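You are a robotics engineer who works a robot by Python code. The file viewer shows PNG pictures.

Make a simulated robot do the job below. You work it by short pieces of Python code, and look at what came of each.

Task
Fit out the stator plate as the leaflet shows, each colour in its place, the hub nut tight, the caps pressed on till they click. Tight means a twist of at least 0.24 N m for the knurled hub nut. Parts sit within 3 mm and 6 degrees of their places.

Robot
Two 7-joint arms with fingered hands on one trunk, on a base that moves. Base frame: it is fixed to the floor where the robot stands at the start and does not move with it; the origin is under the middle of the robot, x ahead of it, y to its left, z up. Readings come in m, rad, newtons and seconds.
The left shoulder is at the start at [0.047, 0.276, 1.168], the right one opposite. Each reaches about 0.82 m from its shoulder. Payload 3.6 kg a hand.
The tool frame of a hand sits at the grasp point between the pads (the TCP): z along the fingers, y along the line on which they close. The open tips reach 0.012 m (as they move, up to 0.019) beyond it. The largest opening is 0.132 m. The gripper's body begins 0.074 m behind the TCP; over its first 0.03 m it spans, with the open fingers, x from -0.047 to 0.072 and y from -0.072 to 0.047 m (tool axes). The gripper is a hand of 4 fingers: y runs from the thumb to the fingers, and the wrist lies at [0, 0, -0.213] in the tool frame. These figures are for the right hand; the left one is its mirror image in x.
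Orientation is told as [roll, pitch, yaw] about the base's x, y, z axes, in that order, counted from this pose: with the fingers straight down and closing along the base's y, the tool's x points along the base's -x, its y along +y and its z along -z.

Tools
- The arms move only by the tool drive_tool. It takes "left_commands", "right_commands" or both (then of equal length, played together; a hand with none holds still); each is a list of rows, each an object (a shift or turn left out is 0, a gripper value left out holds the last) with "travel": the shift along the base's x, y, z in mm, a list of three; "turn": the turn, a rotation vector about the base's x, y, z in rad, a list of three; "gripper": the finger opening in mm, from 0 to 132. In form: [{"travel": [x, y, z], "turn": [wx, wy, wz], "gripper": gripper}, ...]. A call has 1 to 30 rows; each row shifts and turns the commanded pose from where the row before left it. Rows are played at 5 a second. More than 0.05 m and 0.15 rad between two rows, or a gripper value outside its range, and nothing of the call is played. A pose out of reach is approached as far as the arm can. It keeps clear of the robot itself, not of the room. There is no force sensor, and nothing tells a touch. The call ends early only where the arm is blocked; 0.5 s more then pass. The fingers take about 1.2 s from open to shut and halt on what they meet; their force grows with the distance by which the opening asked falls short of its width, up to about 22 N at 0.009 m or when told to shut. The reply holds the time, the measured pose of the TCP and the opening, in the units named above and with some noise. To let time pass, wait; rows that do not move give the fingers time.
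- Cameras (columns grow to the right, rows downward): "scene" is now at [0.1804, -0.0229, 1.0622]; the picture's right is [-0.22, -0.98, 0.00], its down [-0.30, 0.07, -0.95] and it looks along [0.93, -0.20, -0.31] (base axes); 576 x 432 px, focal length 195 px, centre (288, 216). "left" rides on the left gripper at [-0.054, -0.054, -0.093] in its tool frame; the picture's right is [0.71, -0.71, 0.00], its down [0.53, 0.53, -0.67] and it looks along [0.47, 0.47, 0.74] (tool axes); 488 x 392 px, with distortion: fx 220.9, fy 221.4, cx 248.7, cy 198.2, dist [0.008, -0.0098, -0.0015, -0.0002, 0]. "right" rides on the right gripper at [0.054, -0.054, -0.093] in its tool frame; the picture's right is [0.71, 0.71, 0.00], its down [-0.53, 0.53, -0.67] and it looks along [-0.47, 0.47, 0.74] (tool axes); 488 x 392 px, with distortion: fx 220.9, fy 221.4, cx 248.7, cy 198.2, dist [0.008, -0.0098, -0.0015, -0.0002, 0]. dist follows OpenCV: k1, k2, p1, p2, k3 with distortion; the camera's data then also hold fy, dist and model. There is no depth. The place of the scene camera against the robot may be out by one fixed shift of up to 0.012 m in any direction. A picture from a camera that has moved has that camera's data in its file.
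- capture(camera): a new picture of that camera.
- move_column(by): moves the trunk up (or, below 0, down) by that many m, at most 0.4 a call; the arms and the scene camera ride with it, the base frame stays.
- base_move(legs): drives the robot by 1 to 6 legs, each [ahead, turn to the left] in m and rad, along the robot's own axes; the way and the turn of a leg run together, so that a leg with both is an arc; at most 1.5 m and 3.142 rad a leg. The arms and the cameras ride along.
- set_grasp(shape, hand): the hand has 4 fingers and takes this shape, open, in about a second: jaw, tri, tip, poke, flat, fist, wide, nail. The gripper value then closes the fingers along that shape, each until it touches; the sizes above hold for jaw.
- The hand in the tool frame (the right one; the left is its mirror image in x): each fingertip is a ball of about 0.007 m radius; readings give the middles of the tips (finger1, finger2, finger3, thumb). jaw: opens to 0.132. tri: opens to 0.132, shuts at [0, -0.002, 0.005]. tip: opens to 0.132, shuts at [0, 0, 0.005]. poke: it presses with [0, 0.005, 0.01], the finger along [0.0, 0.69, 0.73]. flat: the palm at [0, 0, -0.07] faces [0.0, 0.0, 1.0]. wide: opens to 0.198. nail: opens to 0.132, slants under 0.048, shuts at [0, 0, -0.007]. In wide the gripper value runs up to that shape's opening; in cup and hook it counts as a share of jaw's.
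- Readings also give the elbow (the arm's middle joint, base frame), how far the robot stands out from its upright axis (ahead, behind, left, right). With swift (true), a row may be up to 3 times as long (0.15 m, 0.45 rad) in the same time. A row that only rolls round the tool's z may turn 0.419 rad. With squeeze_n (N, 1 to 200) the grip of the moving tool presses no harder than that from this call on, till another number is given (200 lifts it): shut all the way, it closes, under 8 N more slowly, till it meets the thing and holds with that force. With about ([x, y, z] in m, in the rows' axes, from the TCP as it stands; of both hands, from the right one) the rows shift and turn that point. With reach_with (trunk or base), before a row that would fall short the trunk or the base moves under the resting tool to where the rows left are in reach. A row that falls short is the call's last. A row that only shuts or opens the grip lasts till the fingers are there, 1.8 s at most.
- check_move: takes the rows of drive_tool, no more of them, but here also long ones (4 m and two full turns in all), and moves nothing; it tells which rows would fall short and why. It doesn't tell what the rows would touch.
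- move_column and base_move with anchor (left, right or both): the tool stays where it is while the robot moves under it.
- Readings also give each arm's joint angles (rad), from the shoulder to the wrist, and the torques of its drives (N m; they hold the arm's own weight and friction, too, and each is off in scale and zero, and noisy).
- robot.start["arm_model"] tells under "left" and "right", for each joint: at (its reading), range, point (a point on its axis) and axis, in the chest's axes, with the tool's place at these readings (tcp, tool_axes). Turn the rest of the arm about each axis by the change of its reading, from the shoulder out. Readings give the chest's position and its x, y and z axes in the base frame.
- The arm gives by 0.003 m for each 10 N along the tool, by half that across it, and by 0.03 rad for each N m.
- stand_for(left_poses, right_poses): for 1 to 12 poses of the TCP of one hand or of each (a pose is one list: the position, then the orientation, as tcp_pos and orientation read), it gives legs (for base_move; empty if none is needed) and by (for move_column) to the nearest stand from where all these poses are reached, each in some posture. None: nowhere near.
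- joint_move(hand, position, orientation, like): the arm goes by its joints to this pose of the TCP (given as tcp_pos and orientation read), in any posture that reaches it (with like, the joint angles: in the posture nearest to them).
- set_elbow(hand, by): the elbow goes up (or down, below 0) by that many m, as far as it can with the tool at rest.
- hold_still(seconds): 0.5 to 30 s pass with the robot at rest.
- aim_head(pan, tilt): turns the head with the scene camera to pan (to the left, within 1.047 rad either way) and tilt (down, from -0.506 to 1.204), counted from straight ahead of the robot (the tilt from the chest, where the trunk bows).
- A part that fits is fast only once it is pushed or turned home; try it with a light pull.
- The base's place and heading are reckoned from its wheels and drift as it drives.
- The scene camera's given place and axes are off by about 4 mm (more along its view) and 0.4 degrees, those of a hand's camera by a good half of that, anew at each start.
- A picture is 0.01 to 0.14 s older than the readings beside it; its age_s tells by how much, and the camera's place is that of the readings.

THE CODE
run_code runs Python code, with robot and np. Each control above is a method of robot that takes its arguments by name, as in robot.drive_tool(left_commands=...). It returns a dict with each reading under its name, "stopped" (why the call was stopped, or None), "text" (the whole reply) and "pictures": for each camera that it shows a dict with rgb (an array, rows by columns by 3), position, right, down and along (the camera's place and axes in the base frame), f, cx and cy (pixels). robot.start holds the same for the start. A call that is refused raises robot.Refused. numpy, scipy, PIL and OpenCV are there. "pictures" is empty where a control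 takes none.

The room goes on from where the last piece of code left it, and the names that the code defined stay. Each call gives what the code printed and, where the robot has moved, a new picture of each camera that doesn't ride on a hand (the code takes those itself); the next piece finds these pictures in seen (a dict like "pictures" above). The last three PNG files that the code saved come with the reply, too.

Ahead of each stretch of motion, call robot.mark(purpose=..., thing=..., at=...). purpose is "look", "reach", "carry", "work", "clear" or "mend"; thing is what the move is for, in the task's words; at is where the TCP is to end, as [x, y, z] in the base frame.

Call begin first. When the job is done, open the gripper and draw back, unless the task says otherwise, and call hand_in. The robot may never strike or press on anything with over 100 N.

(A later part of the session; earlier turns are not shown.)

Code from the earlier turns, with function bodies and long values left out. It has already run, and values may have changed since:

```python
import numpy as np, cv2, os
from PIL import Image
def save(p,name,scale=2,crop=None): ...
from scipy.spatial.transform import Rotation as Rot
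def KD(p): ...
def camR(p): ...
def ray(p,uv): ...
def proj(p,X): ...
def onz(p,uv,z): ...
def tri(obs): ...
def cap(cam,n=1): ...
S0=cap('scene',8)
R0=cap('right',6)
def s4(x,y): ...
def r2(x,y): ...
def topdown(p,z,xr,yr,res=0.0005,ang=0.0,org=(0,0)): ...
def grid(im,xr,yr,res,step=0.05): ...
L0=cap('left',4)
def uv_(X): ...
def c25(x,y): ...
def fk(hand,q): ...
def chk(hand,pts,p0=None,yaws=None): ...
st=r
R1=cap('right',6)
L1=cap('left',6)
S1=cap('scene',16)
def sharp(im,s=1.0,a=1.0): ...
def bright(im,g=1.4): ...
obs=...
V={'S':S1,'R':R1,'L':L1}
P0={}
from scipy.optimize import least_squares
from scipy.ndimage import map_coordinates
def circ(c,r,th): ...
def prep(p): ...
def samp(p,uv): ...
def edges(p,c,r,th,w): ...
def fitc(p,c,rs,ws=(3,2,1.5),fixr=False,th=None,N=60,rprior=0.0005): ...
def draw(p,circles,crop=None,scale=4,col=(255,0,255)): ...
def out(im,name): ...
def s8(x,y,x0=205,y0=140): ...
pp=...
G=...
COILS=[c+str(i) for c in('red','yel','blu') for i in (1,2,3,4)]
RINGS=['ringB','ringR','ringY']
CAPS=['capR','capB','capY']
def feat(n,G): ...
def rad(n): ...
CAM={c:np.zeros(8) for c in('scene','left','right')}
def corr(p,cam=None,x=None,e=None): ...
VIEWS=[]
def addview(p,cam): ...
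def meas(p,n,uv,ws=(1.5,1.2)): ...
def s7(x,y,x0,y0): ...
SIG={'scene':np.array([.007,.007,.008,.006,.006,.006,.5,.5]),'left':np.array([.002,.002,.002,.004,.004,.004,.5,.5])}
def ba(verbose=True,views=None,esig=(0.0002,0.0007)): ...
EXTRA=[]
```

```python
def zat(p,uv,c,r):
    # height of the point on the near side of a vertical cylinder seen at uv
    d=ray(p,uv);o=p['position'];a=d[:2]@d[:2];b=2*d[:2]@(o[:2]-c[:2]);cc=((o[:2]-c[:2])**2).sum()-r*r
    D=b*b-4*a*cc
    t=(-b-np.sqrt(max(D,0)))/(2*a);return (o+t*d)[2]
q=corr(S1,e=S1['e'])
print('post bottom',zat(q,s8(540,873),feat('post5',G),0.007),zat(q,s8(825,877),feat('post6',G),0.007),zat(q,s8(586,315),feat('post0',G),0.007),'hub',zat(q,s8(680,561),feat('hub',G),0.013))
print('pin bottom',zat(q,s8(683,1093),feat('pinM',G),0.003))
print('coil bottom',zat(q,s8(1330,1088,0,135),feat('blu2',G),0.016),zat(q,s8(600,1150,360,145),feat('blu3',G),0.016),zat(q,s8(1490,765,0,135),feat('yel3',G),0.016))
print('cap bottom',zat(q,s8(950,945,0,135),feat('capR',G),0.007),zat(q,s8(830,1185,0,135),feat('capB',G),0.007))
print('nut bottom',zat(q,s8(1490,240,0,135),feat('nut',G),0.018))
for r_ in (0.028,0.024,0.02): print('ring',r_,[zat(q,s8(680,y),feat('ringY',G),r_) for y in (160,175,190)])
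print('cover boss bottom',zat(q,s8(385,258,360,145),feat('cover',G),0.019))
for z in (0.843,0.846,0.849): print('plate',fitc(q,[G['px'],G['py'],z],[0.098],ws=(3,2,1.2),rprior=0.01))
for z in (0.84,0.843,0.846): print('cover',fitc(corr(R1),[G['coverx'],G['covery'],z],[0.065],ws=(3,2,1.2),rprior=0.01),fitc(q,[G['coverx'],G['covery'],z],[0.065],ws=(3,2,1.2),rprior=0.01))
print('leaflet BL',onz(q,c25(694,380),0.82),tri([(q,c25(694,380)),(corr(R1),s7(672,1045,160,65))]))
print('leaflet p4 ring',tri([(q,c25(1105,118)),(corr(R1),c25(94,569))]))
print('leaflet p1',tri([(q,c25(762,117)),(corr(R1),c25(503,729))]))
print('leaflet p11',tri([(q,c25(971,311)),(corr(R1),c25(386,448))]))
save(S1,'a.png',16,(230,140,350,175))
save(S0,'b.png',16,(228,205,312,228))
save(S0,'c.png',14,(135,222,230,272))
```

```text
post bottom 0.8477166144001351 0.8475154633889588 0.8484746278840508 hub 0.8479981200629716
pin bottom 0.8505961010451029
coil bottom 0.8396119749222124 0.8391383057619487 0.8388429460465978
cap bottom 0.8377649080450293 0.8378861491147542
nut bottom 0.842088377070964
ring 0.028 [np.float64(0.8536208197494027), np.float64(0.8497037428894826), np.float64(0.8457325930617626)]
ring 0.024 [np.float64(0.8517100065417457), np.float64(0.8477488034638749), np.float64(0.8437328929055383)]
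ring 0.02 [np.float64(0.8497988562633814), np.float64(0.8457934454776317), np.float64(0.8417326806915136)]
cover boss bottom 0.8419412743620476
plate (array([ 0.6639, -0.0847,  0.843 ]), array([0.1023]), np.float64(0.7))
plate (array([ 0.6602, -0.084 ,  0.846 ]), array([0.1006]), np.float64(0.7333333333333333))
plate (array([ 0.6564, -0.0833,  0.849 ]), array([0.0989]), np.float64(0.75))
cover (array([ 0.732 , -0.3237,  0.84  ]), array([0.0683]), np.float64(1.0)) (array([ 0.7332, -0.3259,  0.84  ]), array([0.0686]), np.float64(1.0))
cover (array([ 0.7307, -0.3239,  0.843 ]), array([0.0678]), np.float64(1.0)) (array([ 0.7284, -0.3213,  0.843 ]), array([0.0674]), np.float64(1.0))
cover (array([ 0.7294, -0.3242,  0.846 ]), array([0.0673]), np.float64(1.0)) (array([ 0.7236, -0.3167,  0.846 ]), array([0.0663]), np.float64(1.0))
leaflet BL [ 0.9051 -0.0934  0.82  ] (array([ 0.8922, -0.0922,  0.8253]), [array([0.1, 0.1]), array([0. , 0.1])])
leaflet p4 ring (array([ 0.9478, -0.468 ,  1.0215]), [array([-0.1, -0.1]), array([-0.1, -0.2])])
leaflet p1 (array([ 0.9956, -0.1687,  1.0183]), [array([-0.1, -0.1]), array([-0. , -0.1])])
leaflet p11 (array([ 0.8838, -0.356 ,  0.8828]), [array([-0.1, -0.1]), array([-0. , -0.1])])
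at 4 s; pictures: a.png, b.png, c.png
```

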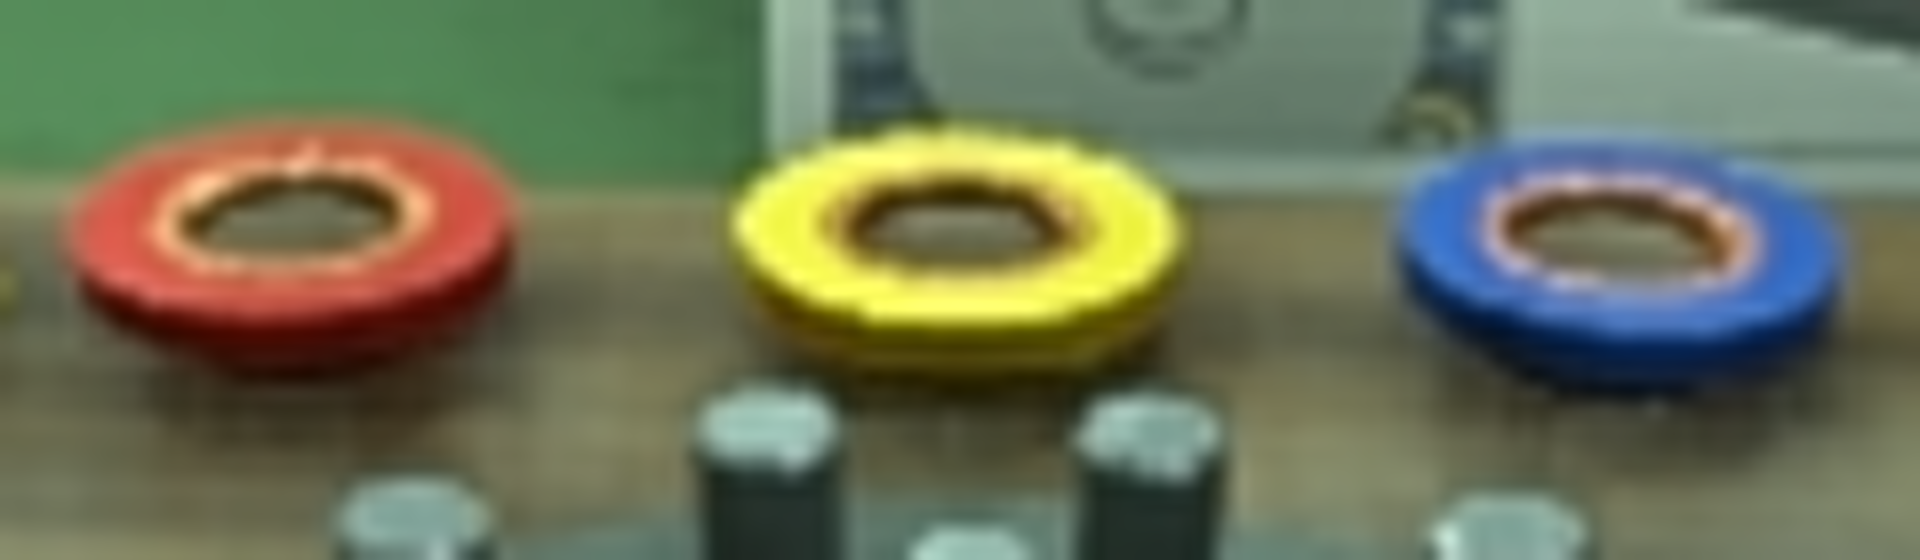

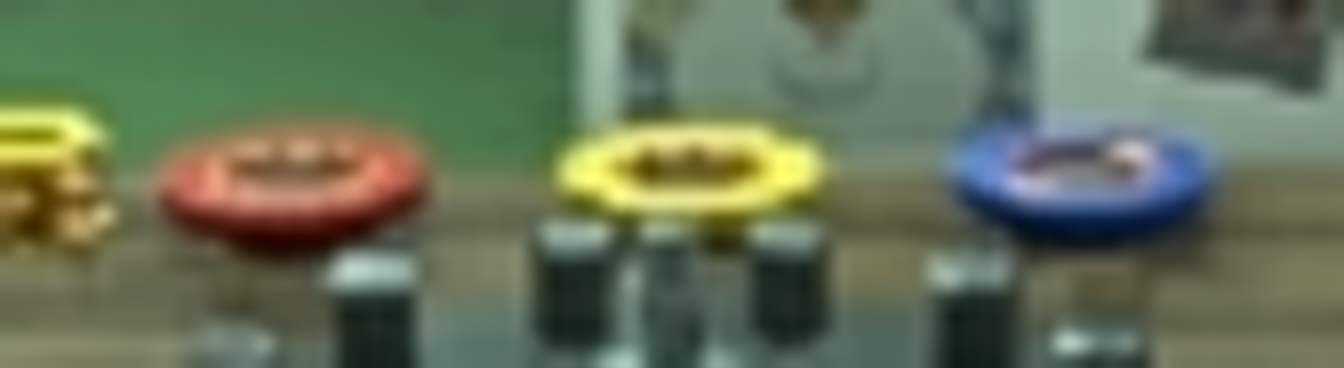

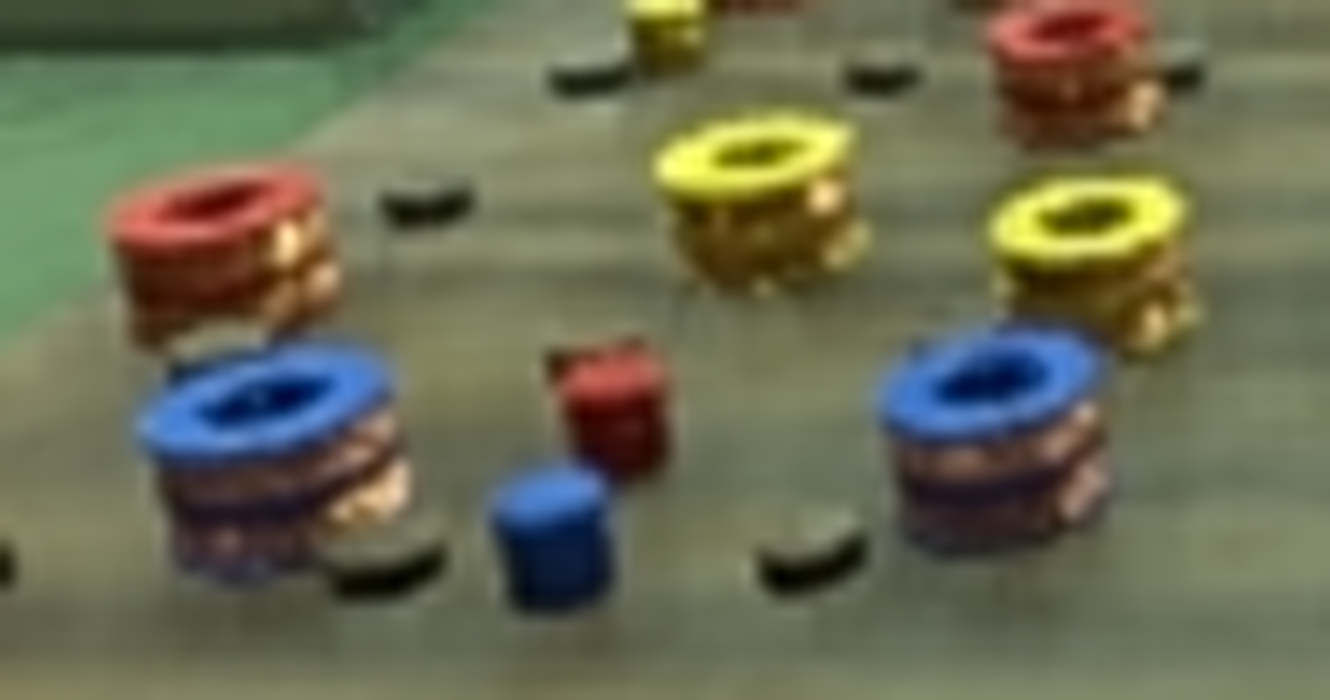

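```python
RD=np.diag([-1.,1,-1])
def Rtool(o): return Rot.from_euler('xyz',o).as_matrix()@RD
def snap(cam,n=4):
    rs=[robot.capture(camera=cam) for i in range(n)]
    ps=[r['pictures'][cam] for r in rs];p=dict(ps[-1])
    p['rgb']=np.clip(np.mean([q['rgb'].astype(float) for q in ps],0)+.5,0,255).astype(np.uint8)
    for k in ['position','right','down','along']: p[k]=np.mean([q[k] for q in ps],0)
    p['cam']=cam;p['n']=n
    p['raw']=rs[-1]
    for h in('left','right'):
        if h+'_tcp_pos' in rs[-1]:
            p[h]=p[h] if False else p.get(h)
            p['tcp_'+h]=np.mean([r[h+'_tcp_pos'] for r in rs],0);p['ori_'+h]=np.mean([r[h+'_orientation'] for r in rs],0)
            p['tips_'+h]=np.mean([r[h+'_fingertips'] for r in rs],0);p['tau_'+h]=np.mean([r[h+'_joint torques'] for r in rs],0)
    p.pop('left',None)
    p['sdpos']=np.std([q['position'] for q in ps],0);p['sdax']=np.std([q['along'] for q in ps],0)
    return p
t=robot.capture(camera='right');print(t['text'],t.keys())
a=snap('right',6);print(a['sdpos'],a['sdax'],a.get('tcp_right'),a.get('ori_right'))
```

```text
taken dict_keys(['stopped', 'text', 'taken', 'pictures'])
[0. 0. 0.] [0. 0. 0.] None None
at 4 s; pictures: none, as the robot has not moved
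```

```python
MNT={'left':[],'right':[]}
def logmount(h,p,r):
    Rt=Rtool(r[h+'_orientation']);MNT[h].append((Rt.T@(p['position']-np.array(r[h+'_tcp_pos'])),Rt.T@camR(p)))
logmount('left',L0,robot.start);logmount('right',R0,robot.start);logmount('left',L1,st);logmount('right',R1,st)
for h in MNT:
    for t,R in MNT[h]: print(h,t*1000,R.T.ravel())
def mount(h):
    t=np.mean([m[0] for m in MNT[h]],0);u,s,vt=np.linalg.svd(np.sum([m[1] for m in MNT[h]],0));return t,u@vt
def toolpose(p):
    t,R=mount(p['cam']);Rt=camR(p)@R.T;return p['position']-Rt@t,Rt
def drawtips(p,tips,r=0.007,scale=4,crop=None,im=None):
    q=corr(p);pos,Rt=toolpose(p);x0,y0=(0,0) if crop is None else crop[:2]
    if im is None: im=draw(q,[],crop,scale)
    for t in tips:
        c=pos+Rt@np.array(t);d=c-q['position'];d/=np.linalg.norm(d);a=np.cross(d,[0,0,1.]);a/=np.linalg.norm(a);b=np.cross(d,a)
        th=np.linspace(0,2*np.pi,40,endpoint=False)
        for u in proj(q,c+r*(np.outer(np.cos(th),a)+np.outer(np.sin(th),b))):
            cv2.circle(im,(int(round((u[0]-x0+.5)*scale-.5)),int(round((u[1]-y0+.5)*scale-.5))),1,(255,0,255),-1)
    return im
out(drawtips(L1,st['left_fingertips'],crop=(50,30,450,270)),'a.png')
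out(drawtips(R1,st['right_fingertips'],crop=(50,30,450,270)),'b.png')
```

```text
left [-52.499  -55.3055 -95.3052] [ 0.7089 -0.7054 -0.0005  0.525   0.5281 -0.6675  0.4711  0.4729  0.7446]
left [-53.717  -53.2181 -94.4148] [ 0.7081 -0.7061  0.0003  0.5267  0.5278 -0.6664  0.4704  0.472   0.7456]
right [ 52.9531 -53.0471 -94.4   ] [ 0.7065  0.7077 -0.0011 -0.5273  0.5253 -0.6679 -0.4721  0.4724  0.7443]
right [ 55.4739 -53.4318 -94.6359] [ 0.7064  0.7079  0.0009 -0.5259  0.5255 -0.6688 -0.4739  0.4719  0.7435]
at 4 s; pictures: a.png, b.png
```

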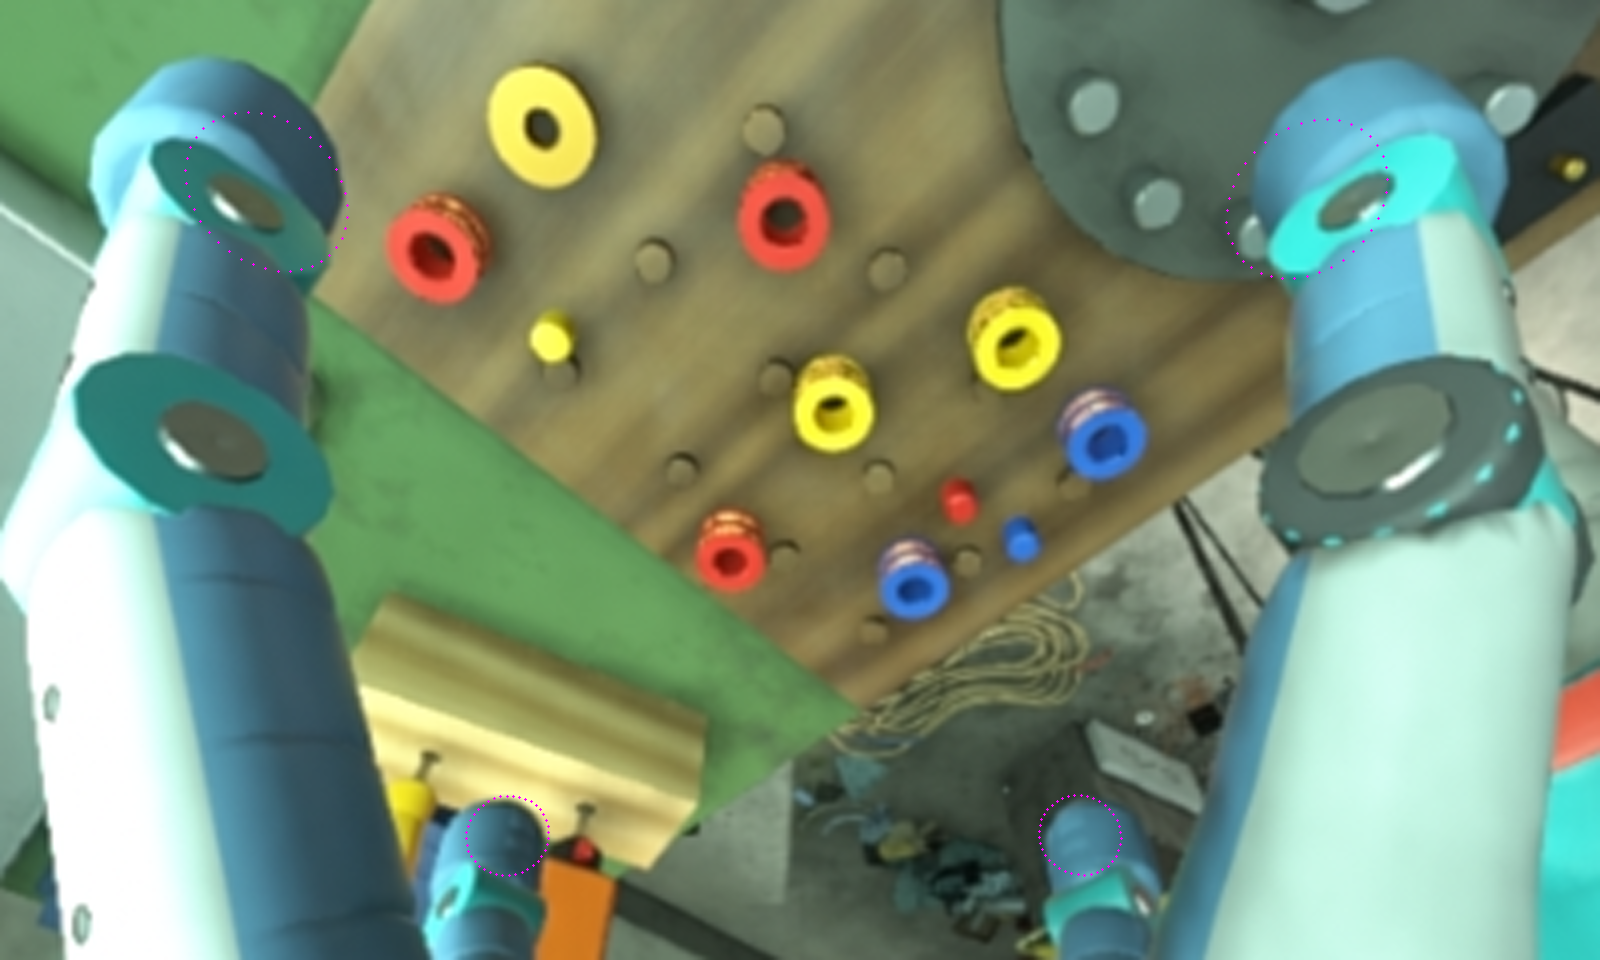

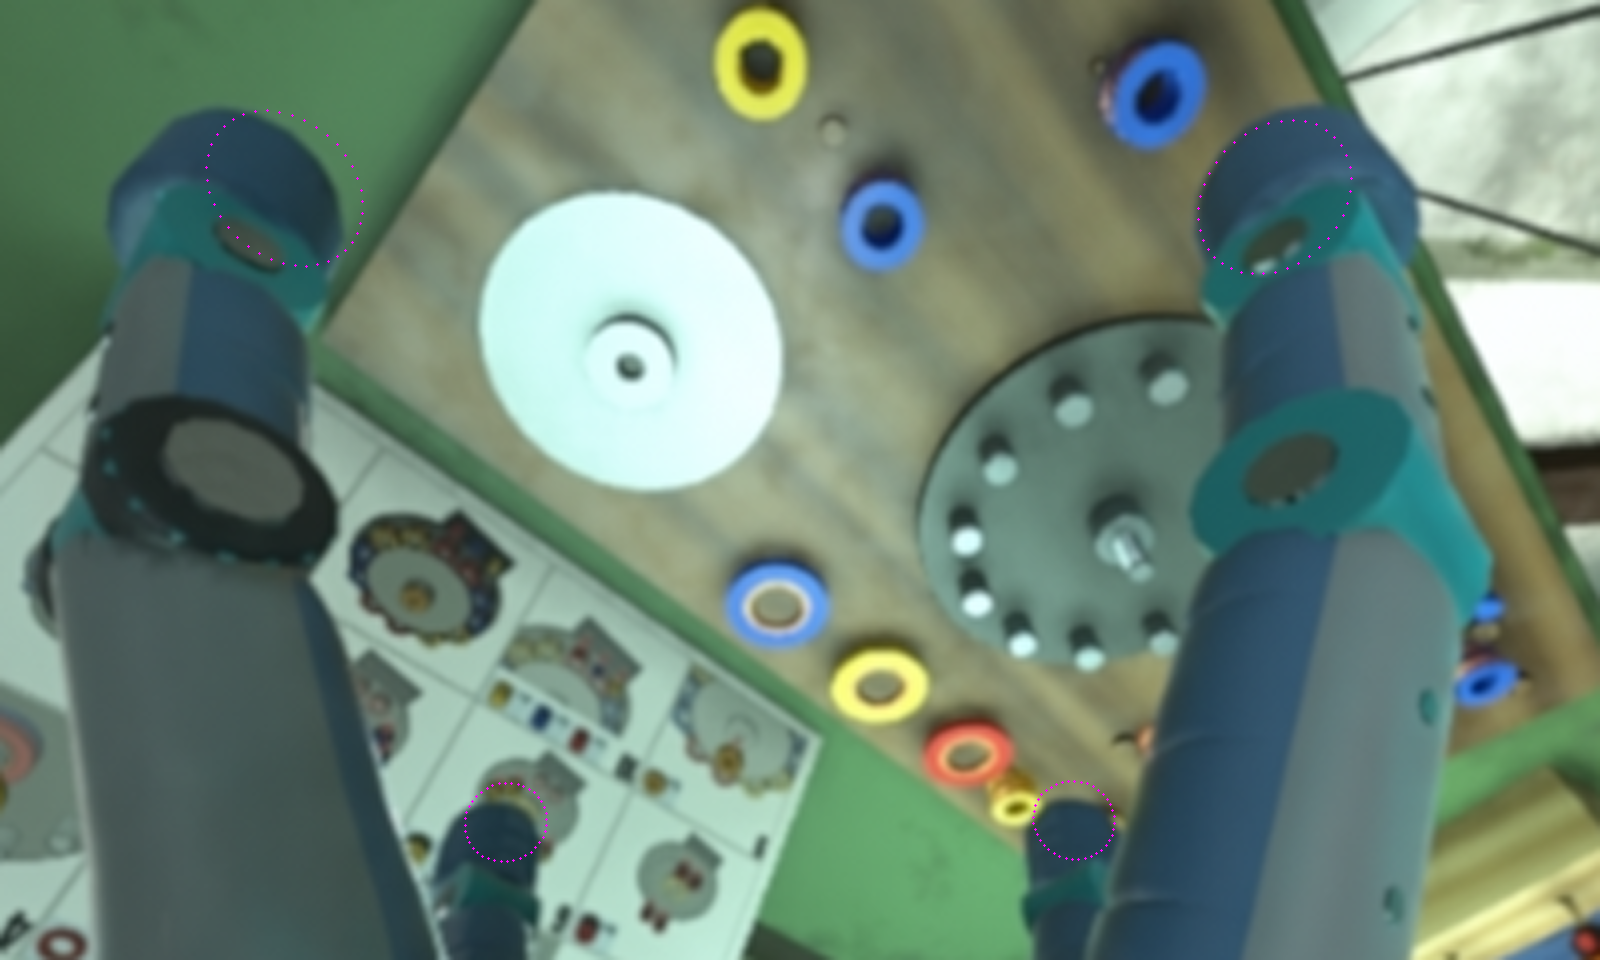

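```python
a=robot.capture(camera='right')['pictures']['right'];b=robot.capture(camera='right')['pictures']['right']
print('frame diff',np.std(a['rgb'].astype(float)-b['rgb']),a['position'],b['position'],R1['position'])
import time
for i in range(3):
    r=robot.hold_still(seconds=0.5)
    for h in('left','right'):
        p=robot.capture(camera=h)['pictures'][h];logmount(h,p,r)
        print(h,r['time_s'],r[h+'_tcp_pos'],r[h+'_orientation'],p['position'],p['along'],MNT[h][-1][0]*1000)
    p=robot.capture(camera='scene')['pictures']['scene'];print(p['position'],p['along'],p['right'],S1['position'],r['chest position'],r['robot x, y, heading'])
st=r
```

```text
frame diff 3.0116511345674337 [ 0.5559 -0.3596  1.2385] [ 0.5559 -0.3596  1.2385] [ 0.5559 -0.3596  1.2385]
left 4.3 [0.756, 0.059, 1.1121] [0.001, 0.003, -0.157] [ 0.8009 -0.0021  1.2062] [-0.3929  0.5408 -0.7437] [-53.6186 -53.2339 -94.3146]
right 4.3 [0.6188, -0.3155, 1.1437] [-0.001, 0.002, -0.156] [ 0.5559 -0.3597  1.2385] [ 0.5399  0.3921 -0.7448] [ 55.4584 -53.5306 -94.6358]
[ 0.4388 -0.044   1.0212] [ 0.7418 -0.1174 -0.6603] [-0.1564 -0.9877  0.    ] [ 0.4388 -0.044   1.0213] [0.2772, -0.0186, 1.1476] [0.2699, -0.0165, -0.156]
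left 4.8 [0.756, 0.059, 1.1121] [0.001, 0.003, -0.157] [ 0.8009 -0.002   1.2062] [-0.3929  0.5408 -0.7437] [-53.6029 -53.1351 -94.3144]
right 4.8 [0.6188, -0.3155, 1.1437] [-0.001, 0.002, -0.156] [ 0.5559 -0.3596  1.2385] [ 0.5399  0.3921 -0.7448] [ 55.4739 -53.4318 -94.6359]
[ 0.4388 -0.044   1.0212] [ 0.7418 -0.1174 -0.6603] [-0.1564 -0.9877  0.    ] [ 0.4388 -0.044   1.0213] [0.2772, -0.0186, 1.1476] [0.2699, -0.0165, -0.156]
left 5.3 [0.756, 0.059, 1.112] [0.001, 0.003, -0.157] [ 0.8009 -0.002   1.2062] [-0.3929  0.5408 -0.7437] [-53.6026 -53.135  -94.4144]
right 5.3 [0.6188, -0.3155, 1.1437] [-0.001, 0.002, -0.156] [ 0.5559 -0.3596  1.2385] [ 0.5398  0.3921 -0.7448] [ 55.4739 -53.4318 -94.6359]
[ 0.4388 -0.044   1.0212] [ 0.7418 -0.1174 -0.6603] [-0.1564 -0.9877  0.    ] [ 0.4388 -0.044   1.0213] [0.2772, -0.0186, 1.1476] [0.2699, -0.0165, -0.156]
at 5 s; pictures: scene
```

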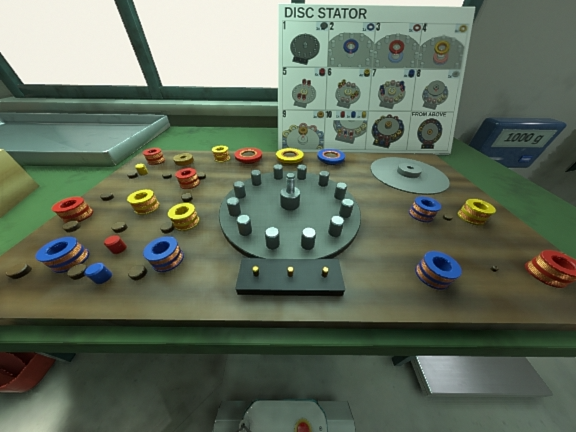

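```python
CMD={h:dict(p=np.array(st[h+'_tcp_pos']),y=-0.156,g=132.0) for h in('left','right')}
def traj(h,wps,acc=0.45,wmax=0.70):
    c=CMD[h];P=[np.r_[c['p'],c['y'],c['g']]];Vv=[];Rr=[]
    for w in wps:
        l=P[-1];P.append(np.r_[w.get('p',l[:3]),w.get('y',l[3]),w.get('g',l[4])]);Vv.append(w.get('v',0.2));Rr.append(w.get('r',0.02))
    P=np.array(P);L=lambda d: max(np.linalg.norm(d[:3]),abs(d[3])*0.1,abs(d[4])*0.0002,1e-9)
    pts=[P[0]];vs=[];n=len(P)-1;cur=P[0]
    for i in range(n):
        a,b=P[i],P[i+1];la=L(b-a)
        if i<n-1 and Rr[i]>0:
            lb=L(P[i+2]-b);r1=min(Rr[i],L(b-cur)*0.999);r2=min(Rr[i],lb*(0.5 if i<n-2 and Rr[i+1]>0 else 0.95))
            s=b-(b-a)*r1/la;e=b+(P[i+2]-b)*r2/lb
        else: s=b;e=None
        for t in np.linspace(0,1,61)[1:]: pts.append(cur+(s-cur)*t);vs.append(Vv[i])
        cur=s
        if e is not None:
            for t in np.linspace(0,1,41)[1:]: pts.append((1-t)**2*s+2*t*(1-t)*b+t*t*e);vs.append(Vv[i]+(Vv[i+1]-Vv[i])*t)
            cur=e
    pts=np.array(pts);d=np.diff(pts,axis=0);ds=np.array([L(x) for x in d])
    vm=np.minimum(np.array(vs),np.minimum(wmax*ds/np.maximum(abs(d[:,3]),1e-12),110*ds/np.maximum(abs(d[:,4]),1e-12)))
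    v=np.r_[0.015,np.minimum(vm[:-1],vm[1:]),0.012]
    for i in range(len(ds)): v[i+1]=min(v[i+1],np.sqrt(v[i]**2+2*acc*ds[i]))
    for i in range(len(ds))[::-1]: v[i]=min(v[i],np.sqrt(v[i+1]**2+2*acc*ds[i]))
    T=np.r_[0,np.cumsum(ds/np.minimum(vm,(v[:-1]+v[1:])/2))];N=max(1,int(np.ceil(T[-1]/0.2-1e-6)))
    tt=np.linspace(0,T[-1],N+1)
    return np.array([np.interp(tt,T,pts[:,k]) for k in range(5)]).T
def hold(Q,n): return np.vstack([Q,np.repeat(Q[-1:],n,0)])
def delay(Q,n): return np.vstack([np.repeat(Q[:1],n,0),Q])
def torows(Q): return [{'travel':[float(x) for x in (b[:3]-a[:3])*1000],'turn':[0,0,float(b[3]-a[3])],'gripper':float(np.clip(b[4],0,132))} for a,b in zip(Q[:-1],Q[1:])]
LOG=[]
def show(r,hs=('left','right')):
    for h in hs:
        print(h,'t',r['time_s'],'tcp',r[h+'_tcp_pos'],'d',np.round((np.array(r[h+'_tcp_pos'])-CMD[h]['p'])*1000,1),'ori',r[h+'_orientation'],'cmdyaw %.3f'%CMD[h]['y'],'open',r[h+'_opening'],'q',r[h+'_joint angles'])
def go(check=False,quiet=False,**kw):
    global st
    Qs={h:(kw[h] if isinstance(kw[h],np.ndarray) else traj(h,kw[h])) for h in('left','right') if h in kw}
    opt={k:v for k,v in kw.items() if k not in Qs}
    N=max(len(Q) for Q in Qs.values());Qs={h:hold(Q,N-len(Q)) for h,Q in Qs.items()}
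    if check:
        r=robot.check_move(**{h+'_commands':torows(Q)[:30] for h,Q in Qs.items()});print(N-1,'rows',r['text']);return r
    for i in range(0,N-1,30):
        r=robot.drive_tool(**{h+'_commands':torows(Q[i:i+31]) for h,Q in Qs.items()},**opt);st=r
        for h,Q in Qs.items():
            e=Q[min(i+30,N-1)];CMD[h]=dict(p=e[:3].copy(),y=float(e[3]),g=float(e[4]))
        LOG.append(r)
        if r['stopped'] or 'short' in r['text']:
            print('STOPPED',r['stopped'],r['text']);raise RuntimeError('stopped')
    if not quiet: show(r,list(Qs))
    return r
def look(cam,n=4):
    p=cap(cam,n);p['cam']=cam;p['st']={k:v for k,v in st.items() if k!='pictures'};p['cmd']={h:dict(CMD[h]) for h in CMD}
    if cam!='scene': logmount(cam,p,st)
    return p
rb=feat('ringB',G);print(rb,feat('ringR',G),feat('ringY',G))
WR=[dict(p=[rb[0]-0.01,rb[1]-0.006,0.98],y=-0.945,g=84,r=0.06),dict(p=[rb[0],rb[1],0.905],v=0.15)]
WL=[dict(p=[0.815,0.075,0.985],y=0.56,g=84)]
go(check=True,right=WR,left=WL)
go(check=True,right=WR+[dict(p=[rb[0],rb[1],0.86]),dict(p=[0.658,-0.084,0.93]),dict(p=[0.816,-0.109,0.9]),dict(p=[0.816,-0.109,0.86])])
print(traj('right',WR))
```

```text
[ 0.8031 -0.1928  0.8533] [ 0.8301 -0.0247  0.8533] [ 0.8163 -0.1088  0.8533]
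11 rows every row is in reach
left fingertips at the last pose, as now bent (base frame): [[0.876, 0.113, 0.982], [0.775, 0.137, 0.982], [0.752, 0.036, 0.982], [0.853, 0.013, 0.982]]
right fingertips at the last pose, as now bent (base frame): [[0.759, -0.134, 0.902], [0.86, -0.15, 0.902], [0.843, -0.251, 0.902], [0.742, -0.235, 0.902]]
22 rows every row is in reach
right fingertips at the last pose, as now bent (base frame): [[0.772, -0.05, 0.857], [0.873, -0.067, 0.857], [0.856, -0.167, 0.857], [0.755, -0.151, 0.857]]
[[  0.6188  -0.3155   1.1437  -0.156  132.    ]
 [  0.6263  -0.3105   1.1367  -0.1898 129.9424]
 [  0.6448  -0.2981   1.1193  -0.2735 124.8528]
 [  0.67    -0.2812   1.0956  -0.3879 117.8895]
 [  0.6954  -0.2642   1.0717  -0.5028 110.8989]
 [  0.7208  -0.2472   1.0479  -0.6178 103.9082]
 [  0.7462  -0.2302   1.0241  -0.7327  96.9176]
 [  0.7699  -0.2144   0.9992  -0.8379  90.5137]
 [  0.7868  -0.2032   0.9711  -0.9064  86.3505]
 [  0.7971  -0.1965   0.9416  -0.939   84.3636]
 [  0.8017  -0.1937   0.9156  -0.945   84.    ]
 [  0.8031  -0.1928   0.905   -0.945   84.    ]]
at 5 s; pictures: scene
```

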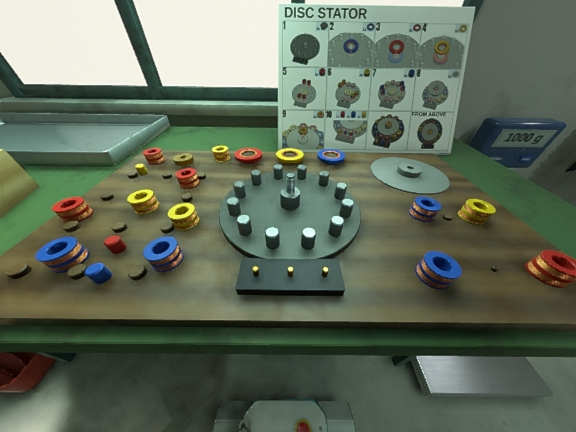

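```python
robot.mark(purpose='reach',thing='blue ring',at=[rb[0],rb[1],0.905])
go(right=WR,left=WL)
R2=look('right');L2=look('left');S2=look('scene')
print(MNT['right'][-1][0]*1000,MNT['left'][-1][0]*1000,st['right_fingertips'],st['chest position'],S2['position'])
POSTS=['post%d'%i for i in range(12)];PINS=['pinL','pinM','pinR']
LOOSE=set(COILS+RINGS+CAPS+['nut','cover']);FIX=set(POSTS+PINS+['hub','stud'])
def overlay(p,crop=None,scale=3,extra=[]):
    q=corr(p,e=p.get('e'));return draw(q,[(feat(n,G),r_) for n in LOOSE|FIX for r_ in rad(n)]+extra,crop,scale)
out(overlay(R2),'a.png');out(overlay(L2),'b.png');save(S2,'c.png',5,(200,0,460,200))
```

```text
left t 8.7 tcp [0.8151, 0.074, 0.9889] d [ 0.1 -1.   3.9] ori [0.003, -0.003, 0.557] cmdyaw 0.560 open 0.0838 q [1.531, 0.792, -1.257, 1.449, -1.494, 1.6, 0.112]
right t 8.7 tcp [0.7993, -0.1932, 0.908] d [-3.8 -0.4  3. ] ori [-0.001, -0.004, -0.946] cmdyaw -0.945 open 0.0838 q [1.489, 0.464, -1.316, 1.122, 1.541, -1.494, 0.161]
[ 52.5151 -51.2128 -94.5597] [-53.3309 -54.325  -91.9038] [[0.0483, 0.0004, 0.0055], [0.0007, 0.0481, 0.0048], [-0.0481, 0.0005, 0.0055], [0.0005, -0.0493, 0.0053]] [0.2773, -0.0186, 1.1481] [ 0.4389 -0.0441  1.0217]
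at 9 s; pictures: scene, a.png, b.png, c.png
```

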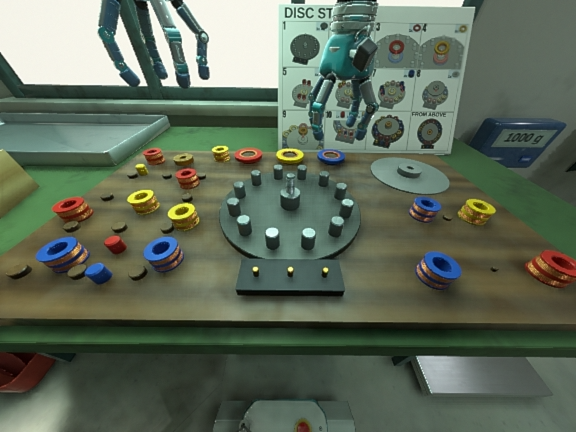

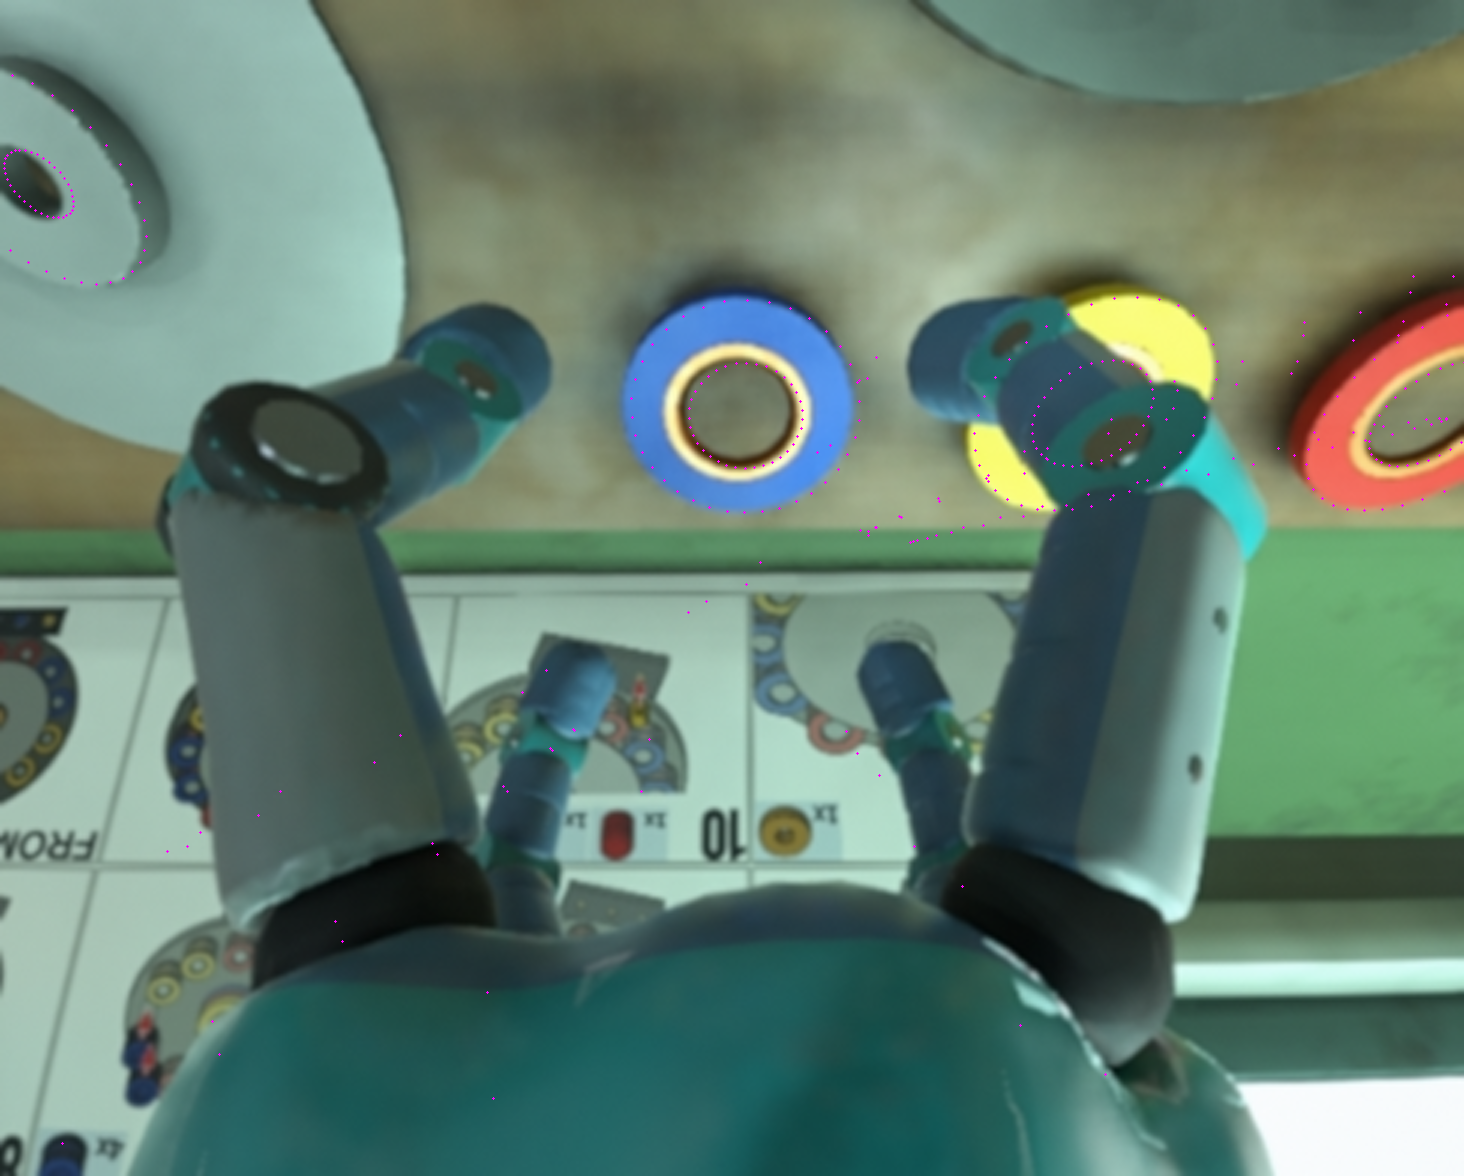

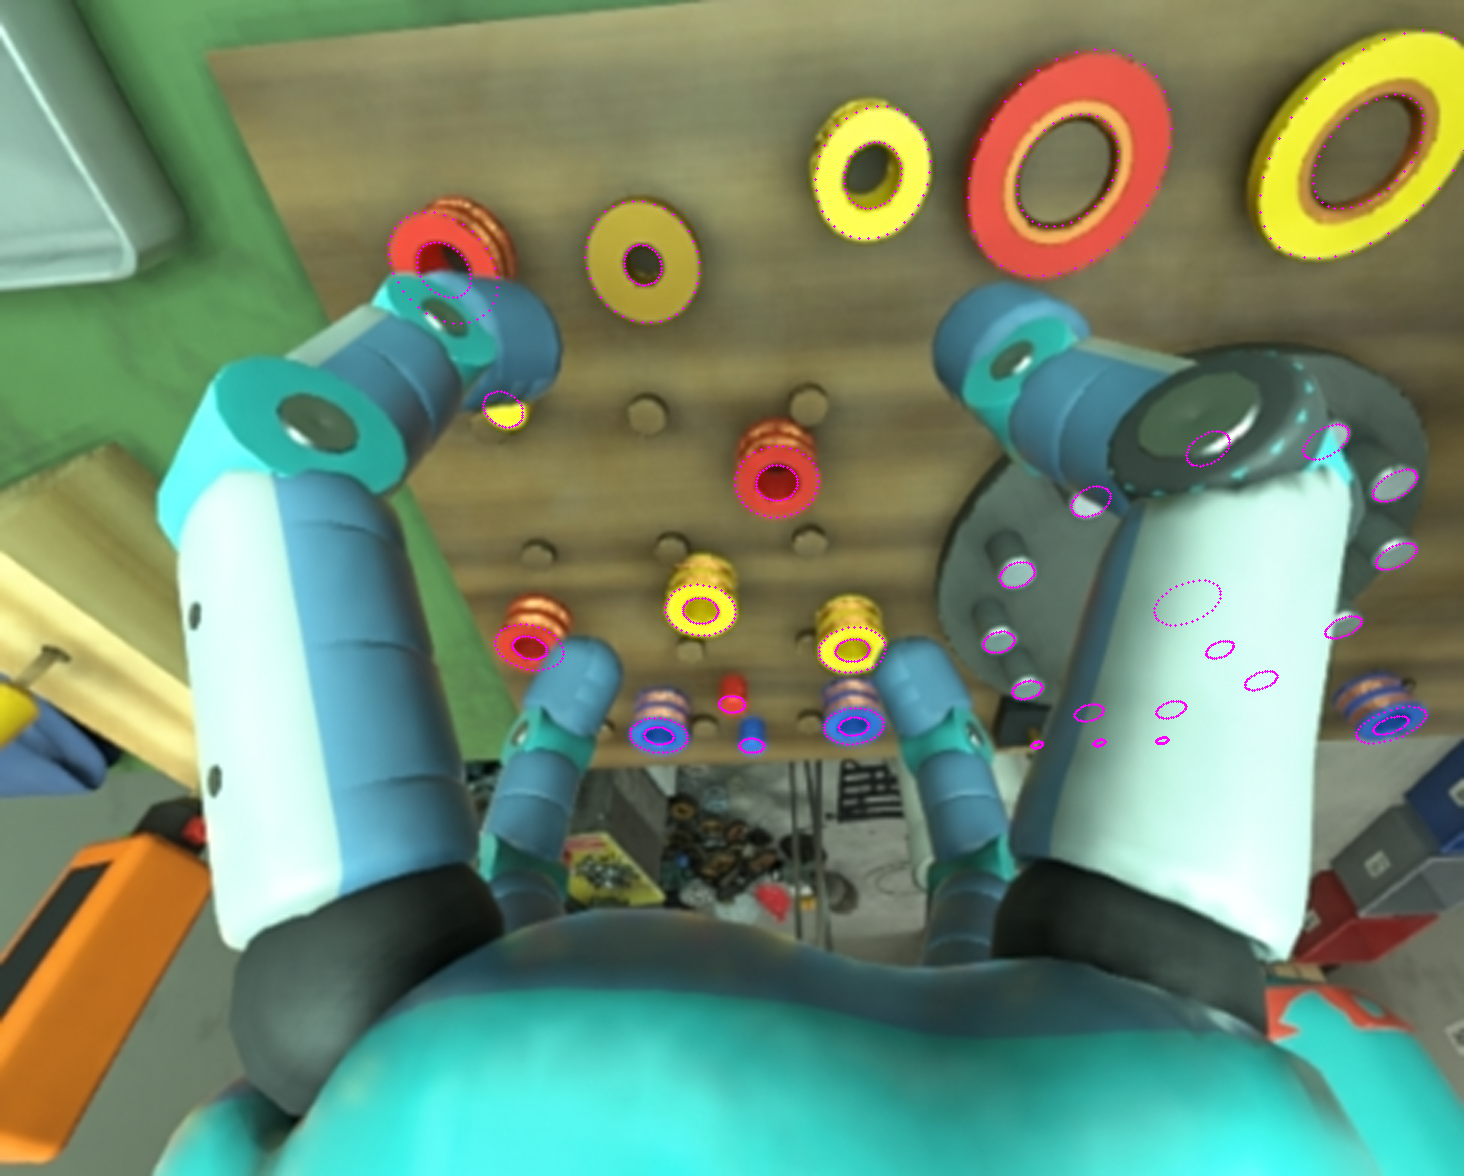

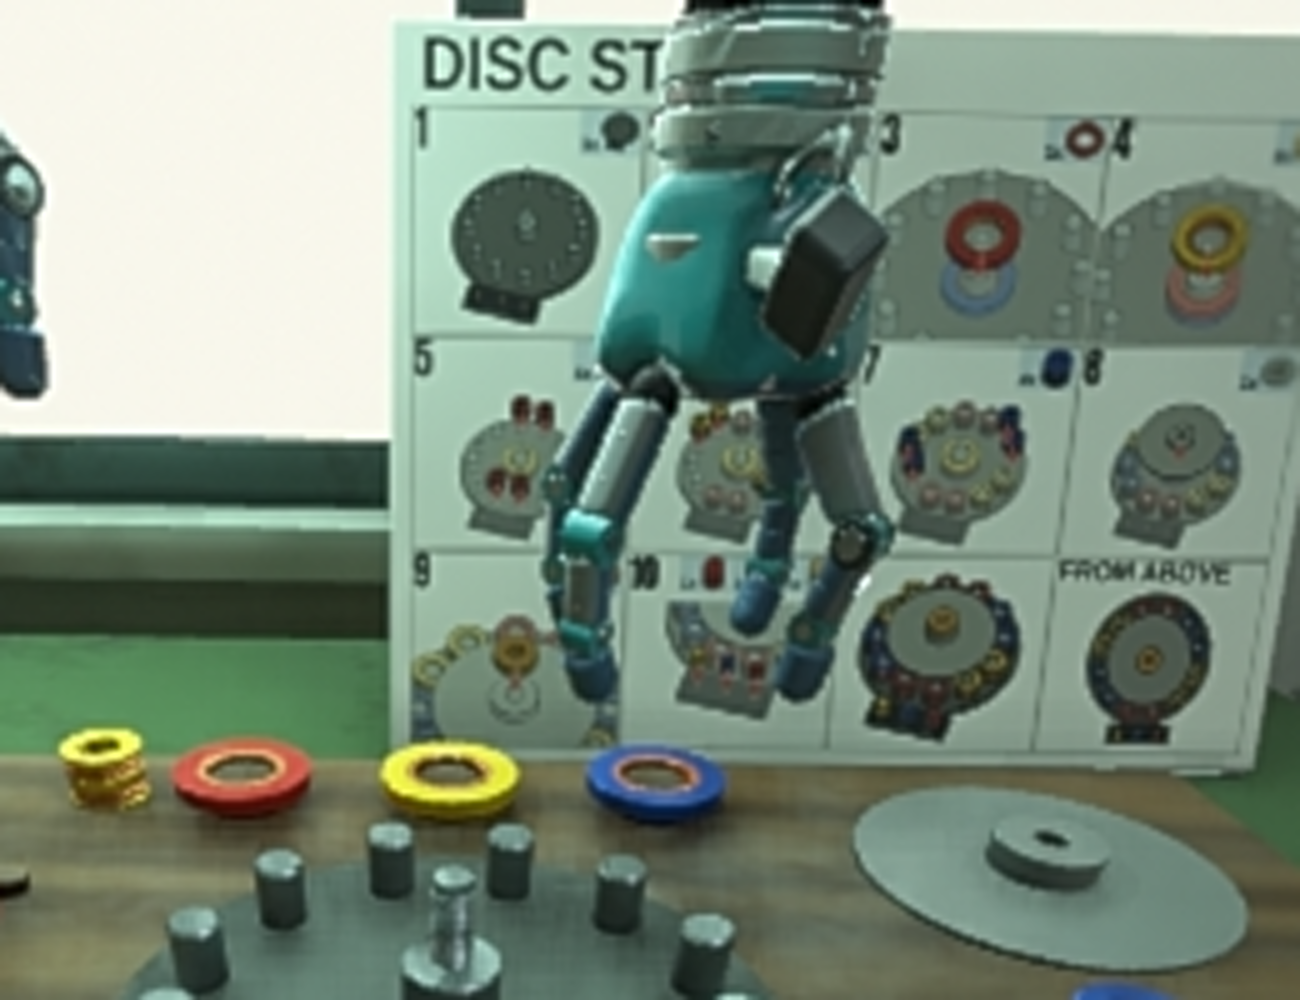

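```python
def inview(q,X,m=4):
    d=(X-q['position'])@camR(q)
    if d[2]<0.03 or np.hypot(d[0],d[1])/d[2]>1.9: return False
    u=proj(q,X);H,W=q['rgb'].shape[:2];return m<u[0]<W-m and m<u[1]<H-m
def fitpose(p,esig=(0.0012,0.002)):
    nn=list(p['obs']);es=np.array([esig[0]]*3+[esig[1]]*3)
    if not nn: return
    X=np.array([feat(n,G) for n in nn]);uv=np.array([p['obs'][n] for n in nn])
    def f(e):
        r=(proj(corr(p,e=e),X)-uv).ravel()/0.25
        return np.r_[np.sign(r)*np.sqrt(4.5*np.log1p(r*r/4.5)),e/es]
    s=least_squares(lambda e:np.r_[(proj(corr(p,e=e),X)-uv).ravel()/0.5,e/es],p['e'],x_scale=es,loss='soft_l1',f_scale=2)
    p['e']=least_squares(f,s.x,x_scale=es).x
def auto(p,add=True,names=None,thr=0.66,verbose=True):
    prep(p);p['obs']={};p['e']=np.zeros(6);p['rs']={}
    names=names or sorted(LOOSE|FIX)
    for ws in ((4,2.5,1.5),(1.8,1.2)):
        q=corr(p,e=p['e']);p['obs']={}
        for n in names:
            X=feat(n,G)
            if not inview(q,X): continue
            rpx=rad(n)[0]*q['f']/np.linalg.norm(X-q['position'])
            w=tuple(min(a,max(1.2,rpx*0.5)) for a in ws)
            c,rs,sc=fitc(q,X,rad(n),ws=w,N=48)
            if sc>thr and np.abs(rs-rad(n)).max()<0.0008: p['obs'][n]=proj(q,c);p['rs'][n]=(rs,sc)
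        fitpose(p)
    q=corr(p,e=p['e']);res={n:np.linalg.norm(proj(q,feat(n,G))-p['obs'][n]) for n in p['obs']}
    if verbose: print(p['cam'],'e',np.round(p['e']*1000,1),{n:round(float(a),1) for n,a in res.items()})
    if add: VIEWS.append(p)
    return p
auto(R2);auto(L2)
print({n:np.round(v[0]*1000,2) for n,v in L2['rs'].items()},R2['rs'])
ba(esig=(0.0012,0.002))
def seen_tcp(p):
    h=p['cam'];t,R=mount(h);q=corr(p,x=np.zeros(8),e=p['e']);Rt=camR(q)@R.T;return q['position']-Rt@t,Rt
for p in (R2,L2):
    h=p['cam'];print(h,'cmd',p['cmd'][h]['p'],'read',p['st'][h+'_tcp_pos'],'cam',toolpose(p)[0],'seen',seen_tcp(p)[0],mount(h)[0])
    s=p['st'];Rc=np.array(s['chest axes']).T;print('fk',np.array(s['chest position'])+Rc@fk(h,s[h+'_joint angles'])[0],np.array(s['chest position'])+Rc.T@fk(h,s[h+'_joint angles'])[0])
```

```text
right e [ 0.7  1.7  0.2  0.7 -0.3  0.4] {'ringB': 0.1}
left e [ 0.2 -0.1  0.7  0.3 -1.1 -1.2] {'blu1': 0.2, 'blu2': 0.4, 'blu3': 1.0, 'capB': 0.1, 'capR': 0.5, 'capY': 0.1, 'nut': 0.3, 'post1': 0.2, 'post10': 0.1, 'post2': 0.3, 'post9': 0.1, 'red2': 0.3, 'ringR': 0.6, 'ringY': 0.4, 'yel1': 0.2, 'yel2': 0.1, 'yel3': 0.1}
{'blu1': array([16.53,  8.11]), 'blu2': array([16.41,  7.97]), 'blu3': array([16.11,  8.11]), 'capB': array([7.62]), 'capR': array([7.56]), 'capY': array([7.63]), 'nut': array([17.87,  6.36]), 'post1': array([6.85]), 'post10': array([6.95]), 'post2': array([6.94]), 'post8': array([6.12]), 'red2': array([16.4 ,  8.29]), 'ringR': array([27.95, 14.56]), 'ringY': array([27.93, 14.35]), 'yel1': array([16.11,  8.29]), 'yel2': array([16.27,  8.23]), 'yel3': array([16.46,  8.48]), 'post9': array([6.75])} {'ringB': (array([0.0282, 0.0148]), np.float64(0.9583333333333334))}
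scene [ 0.9526 -0.7396 -3.2238 -4.7713  6.1331 -9.6067] [-0.2487 -0.3488] sd [1.9 2.5 2.  2.6 2.9 2.5]
left [ 0.5334 -1.1414  1.0217 -3.9945 -2.1592 -2.0839] [-0.3124 -0.3203] sd [1.4 1.5 1.5 2.4 2.3 2.3]
right [ 0.9232  0.7401 -1.1442  0.5644  0.1788  3.4481] [-0.0656 -0.106 ] sd [1.4 1.5 1.7 2.8 3.  3. ]
{'px': (0.6568, np.float64(1.3)), 'py': (-0.0839, np.float64(1.3)), 'pR': (0.0781, np.float64(0.4)), 'pa': (-0.1595, np.float64(2.6)), 'zpost': (0.8691, np.float64(2.3)), 'zhub': (0.8699, np.float64(2.3)), 'zstud': (0.8968, np.float64(2.2)), 'zpin': (0.8598, np.float64(2.4)), 'upin': (-0.116, np.float64(0.6)), 'dpin': (0.034, np.float64(0.2)), 'zcoil': (0.8601, np.float64(2.4)), 'zring': (0.8534, np.float64(2.4)), 'zcap': (0.8543, np.float64(2.4)), 'znut': (0.8512, np.float64(2.4)), 'zcov': (0.8523, np.float64(2.5)), 'zplate': (0.845, np.float64(50.0)), 'zpeg': (0.84, np.float64(50.0))}
0 scene 36 med 0.11 [-0.  -0.   0.1 -1.2  0.7  0.2] {}
1 left 19 med 0.18 [-0.  -0.4 -0.5  1.1 -0.2  0.3] {}
2 right 16 med 0.09 [ 0.1 -0.4  0.5  0.1  0.3 -0.8] {}
3 right 1 med 0.02 [ 0.2  0.7  0.   0.3 -0.1  0.2] {}
4 left 17 med 0.08 [-0.2  0.1 -0.1  0.   0.2 -0.3] {}
right cmd [ 0.8031 -0.1928  0.905 ] read [0.7993, -0.1932, 0.908] cam [ 0.8019 -0.1935  0.9079] seen [ 0.8021 -0.1928  0.9079] [ 0.0546 -0.053  -0.0946]
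fk [ 0.8001 -0.1924  0.9104] [ 0.8412 -0.0218  0.9431]
left cmd [0.815 0.075 0.985] read [0.8151, 0.074, 0.9889] cam [0.815  0.0733 0.987 ] seen [0.8148 0.0734 0.9869] [-0.0534 -0.0537 -0.0941]
fk [0.8137 0.0737 0.9895] [0.7675 0.2353 1.0191]
at 9 s; pictures: none, as the robot has not moved
```

```python
T84=[[0.0485,0,0.005],[0,0.0485,0.005],[-0.0485,0,0.005],[0,-0.0485,0.005]]
out(drawtips(R2,T84,crop=(110,80,380,260),scale=6),'a.png')
out(drawtips(L2,T84,crop=(110,80,380,260),scale=6),'b.png')
c=feat('ringB',G);q=corr(R2,e=R2['e'])
out(draw(q,[(c,0.028),(c-[0,0,0.007],0.028,(255,255,0)),(c,0.0145),(c-[0,0,0.007],0.0145,(255,255,0))],(195,85,300,180),12),'c.png')
for v in (S1,L1,R1):
    q=corr(v,e=v['e']);print(v['cam'],fitc(q,feat('hub',G),[0.013],ws=(1.5,1.2),rprior=0.003),fitc(q,feat('stud',G),[0.005],ws=(1.5,1.2),rprior=0.003))
```

```text
scene (array([ 0.6568, -0.084 ,  0.8699]), array([0.0134]), np.float64(0.7333333333333333)) (array([ 0.6562, -0.0837,  0.8968]), array([0.005]), np.float64(1.0))
left (array([ 0.6568, -0.0839,  0.8699]), array([0.0135]), np.float64(0.7333333333333333)) (array([ 0.6566, -0.0841,  0.8968]), array([0.0049]), np.float64(1.0))
right (array([ 0.6567, -0.0843,  0.8699]), array([0.014]), np.float64(0.8)) (array([ 0.6566, -0.0834,  0.8968]), array([0.0046]), np.float64(1.0))
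at 9 s; pictures: a.png, b.png, c.png
```

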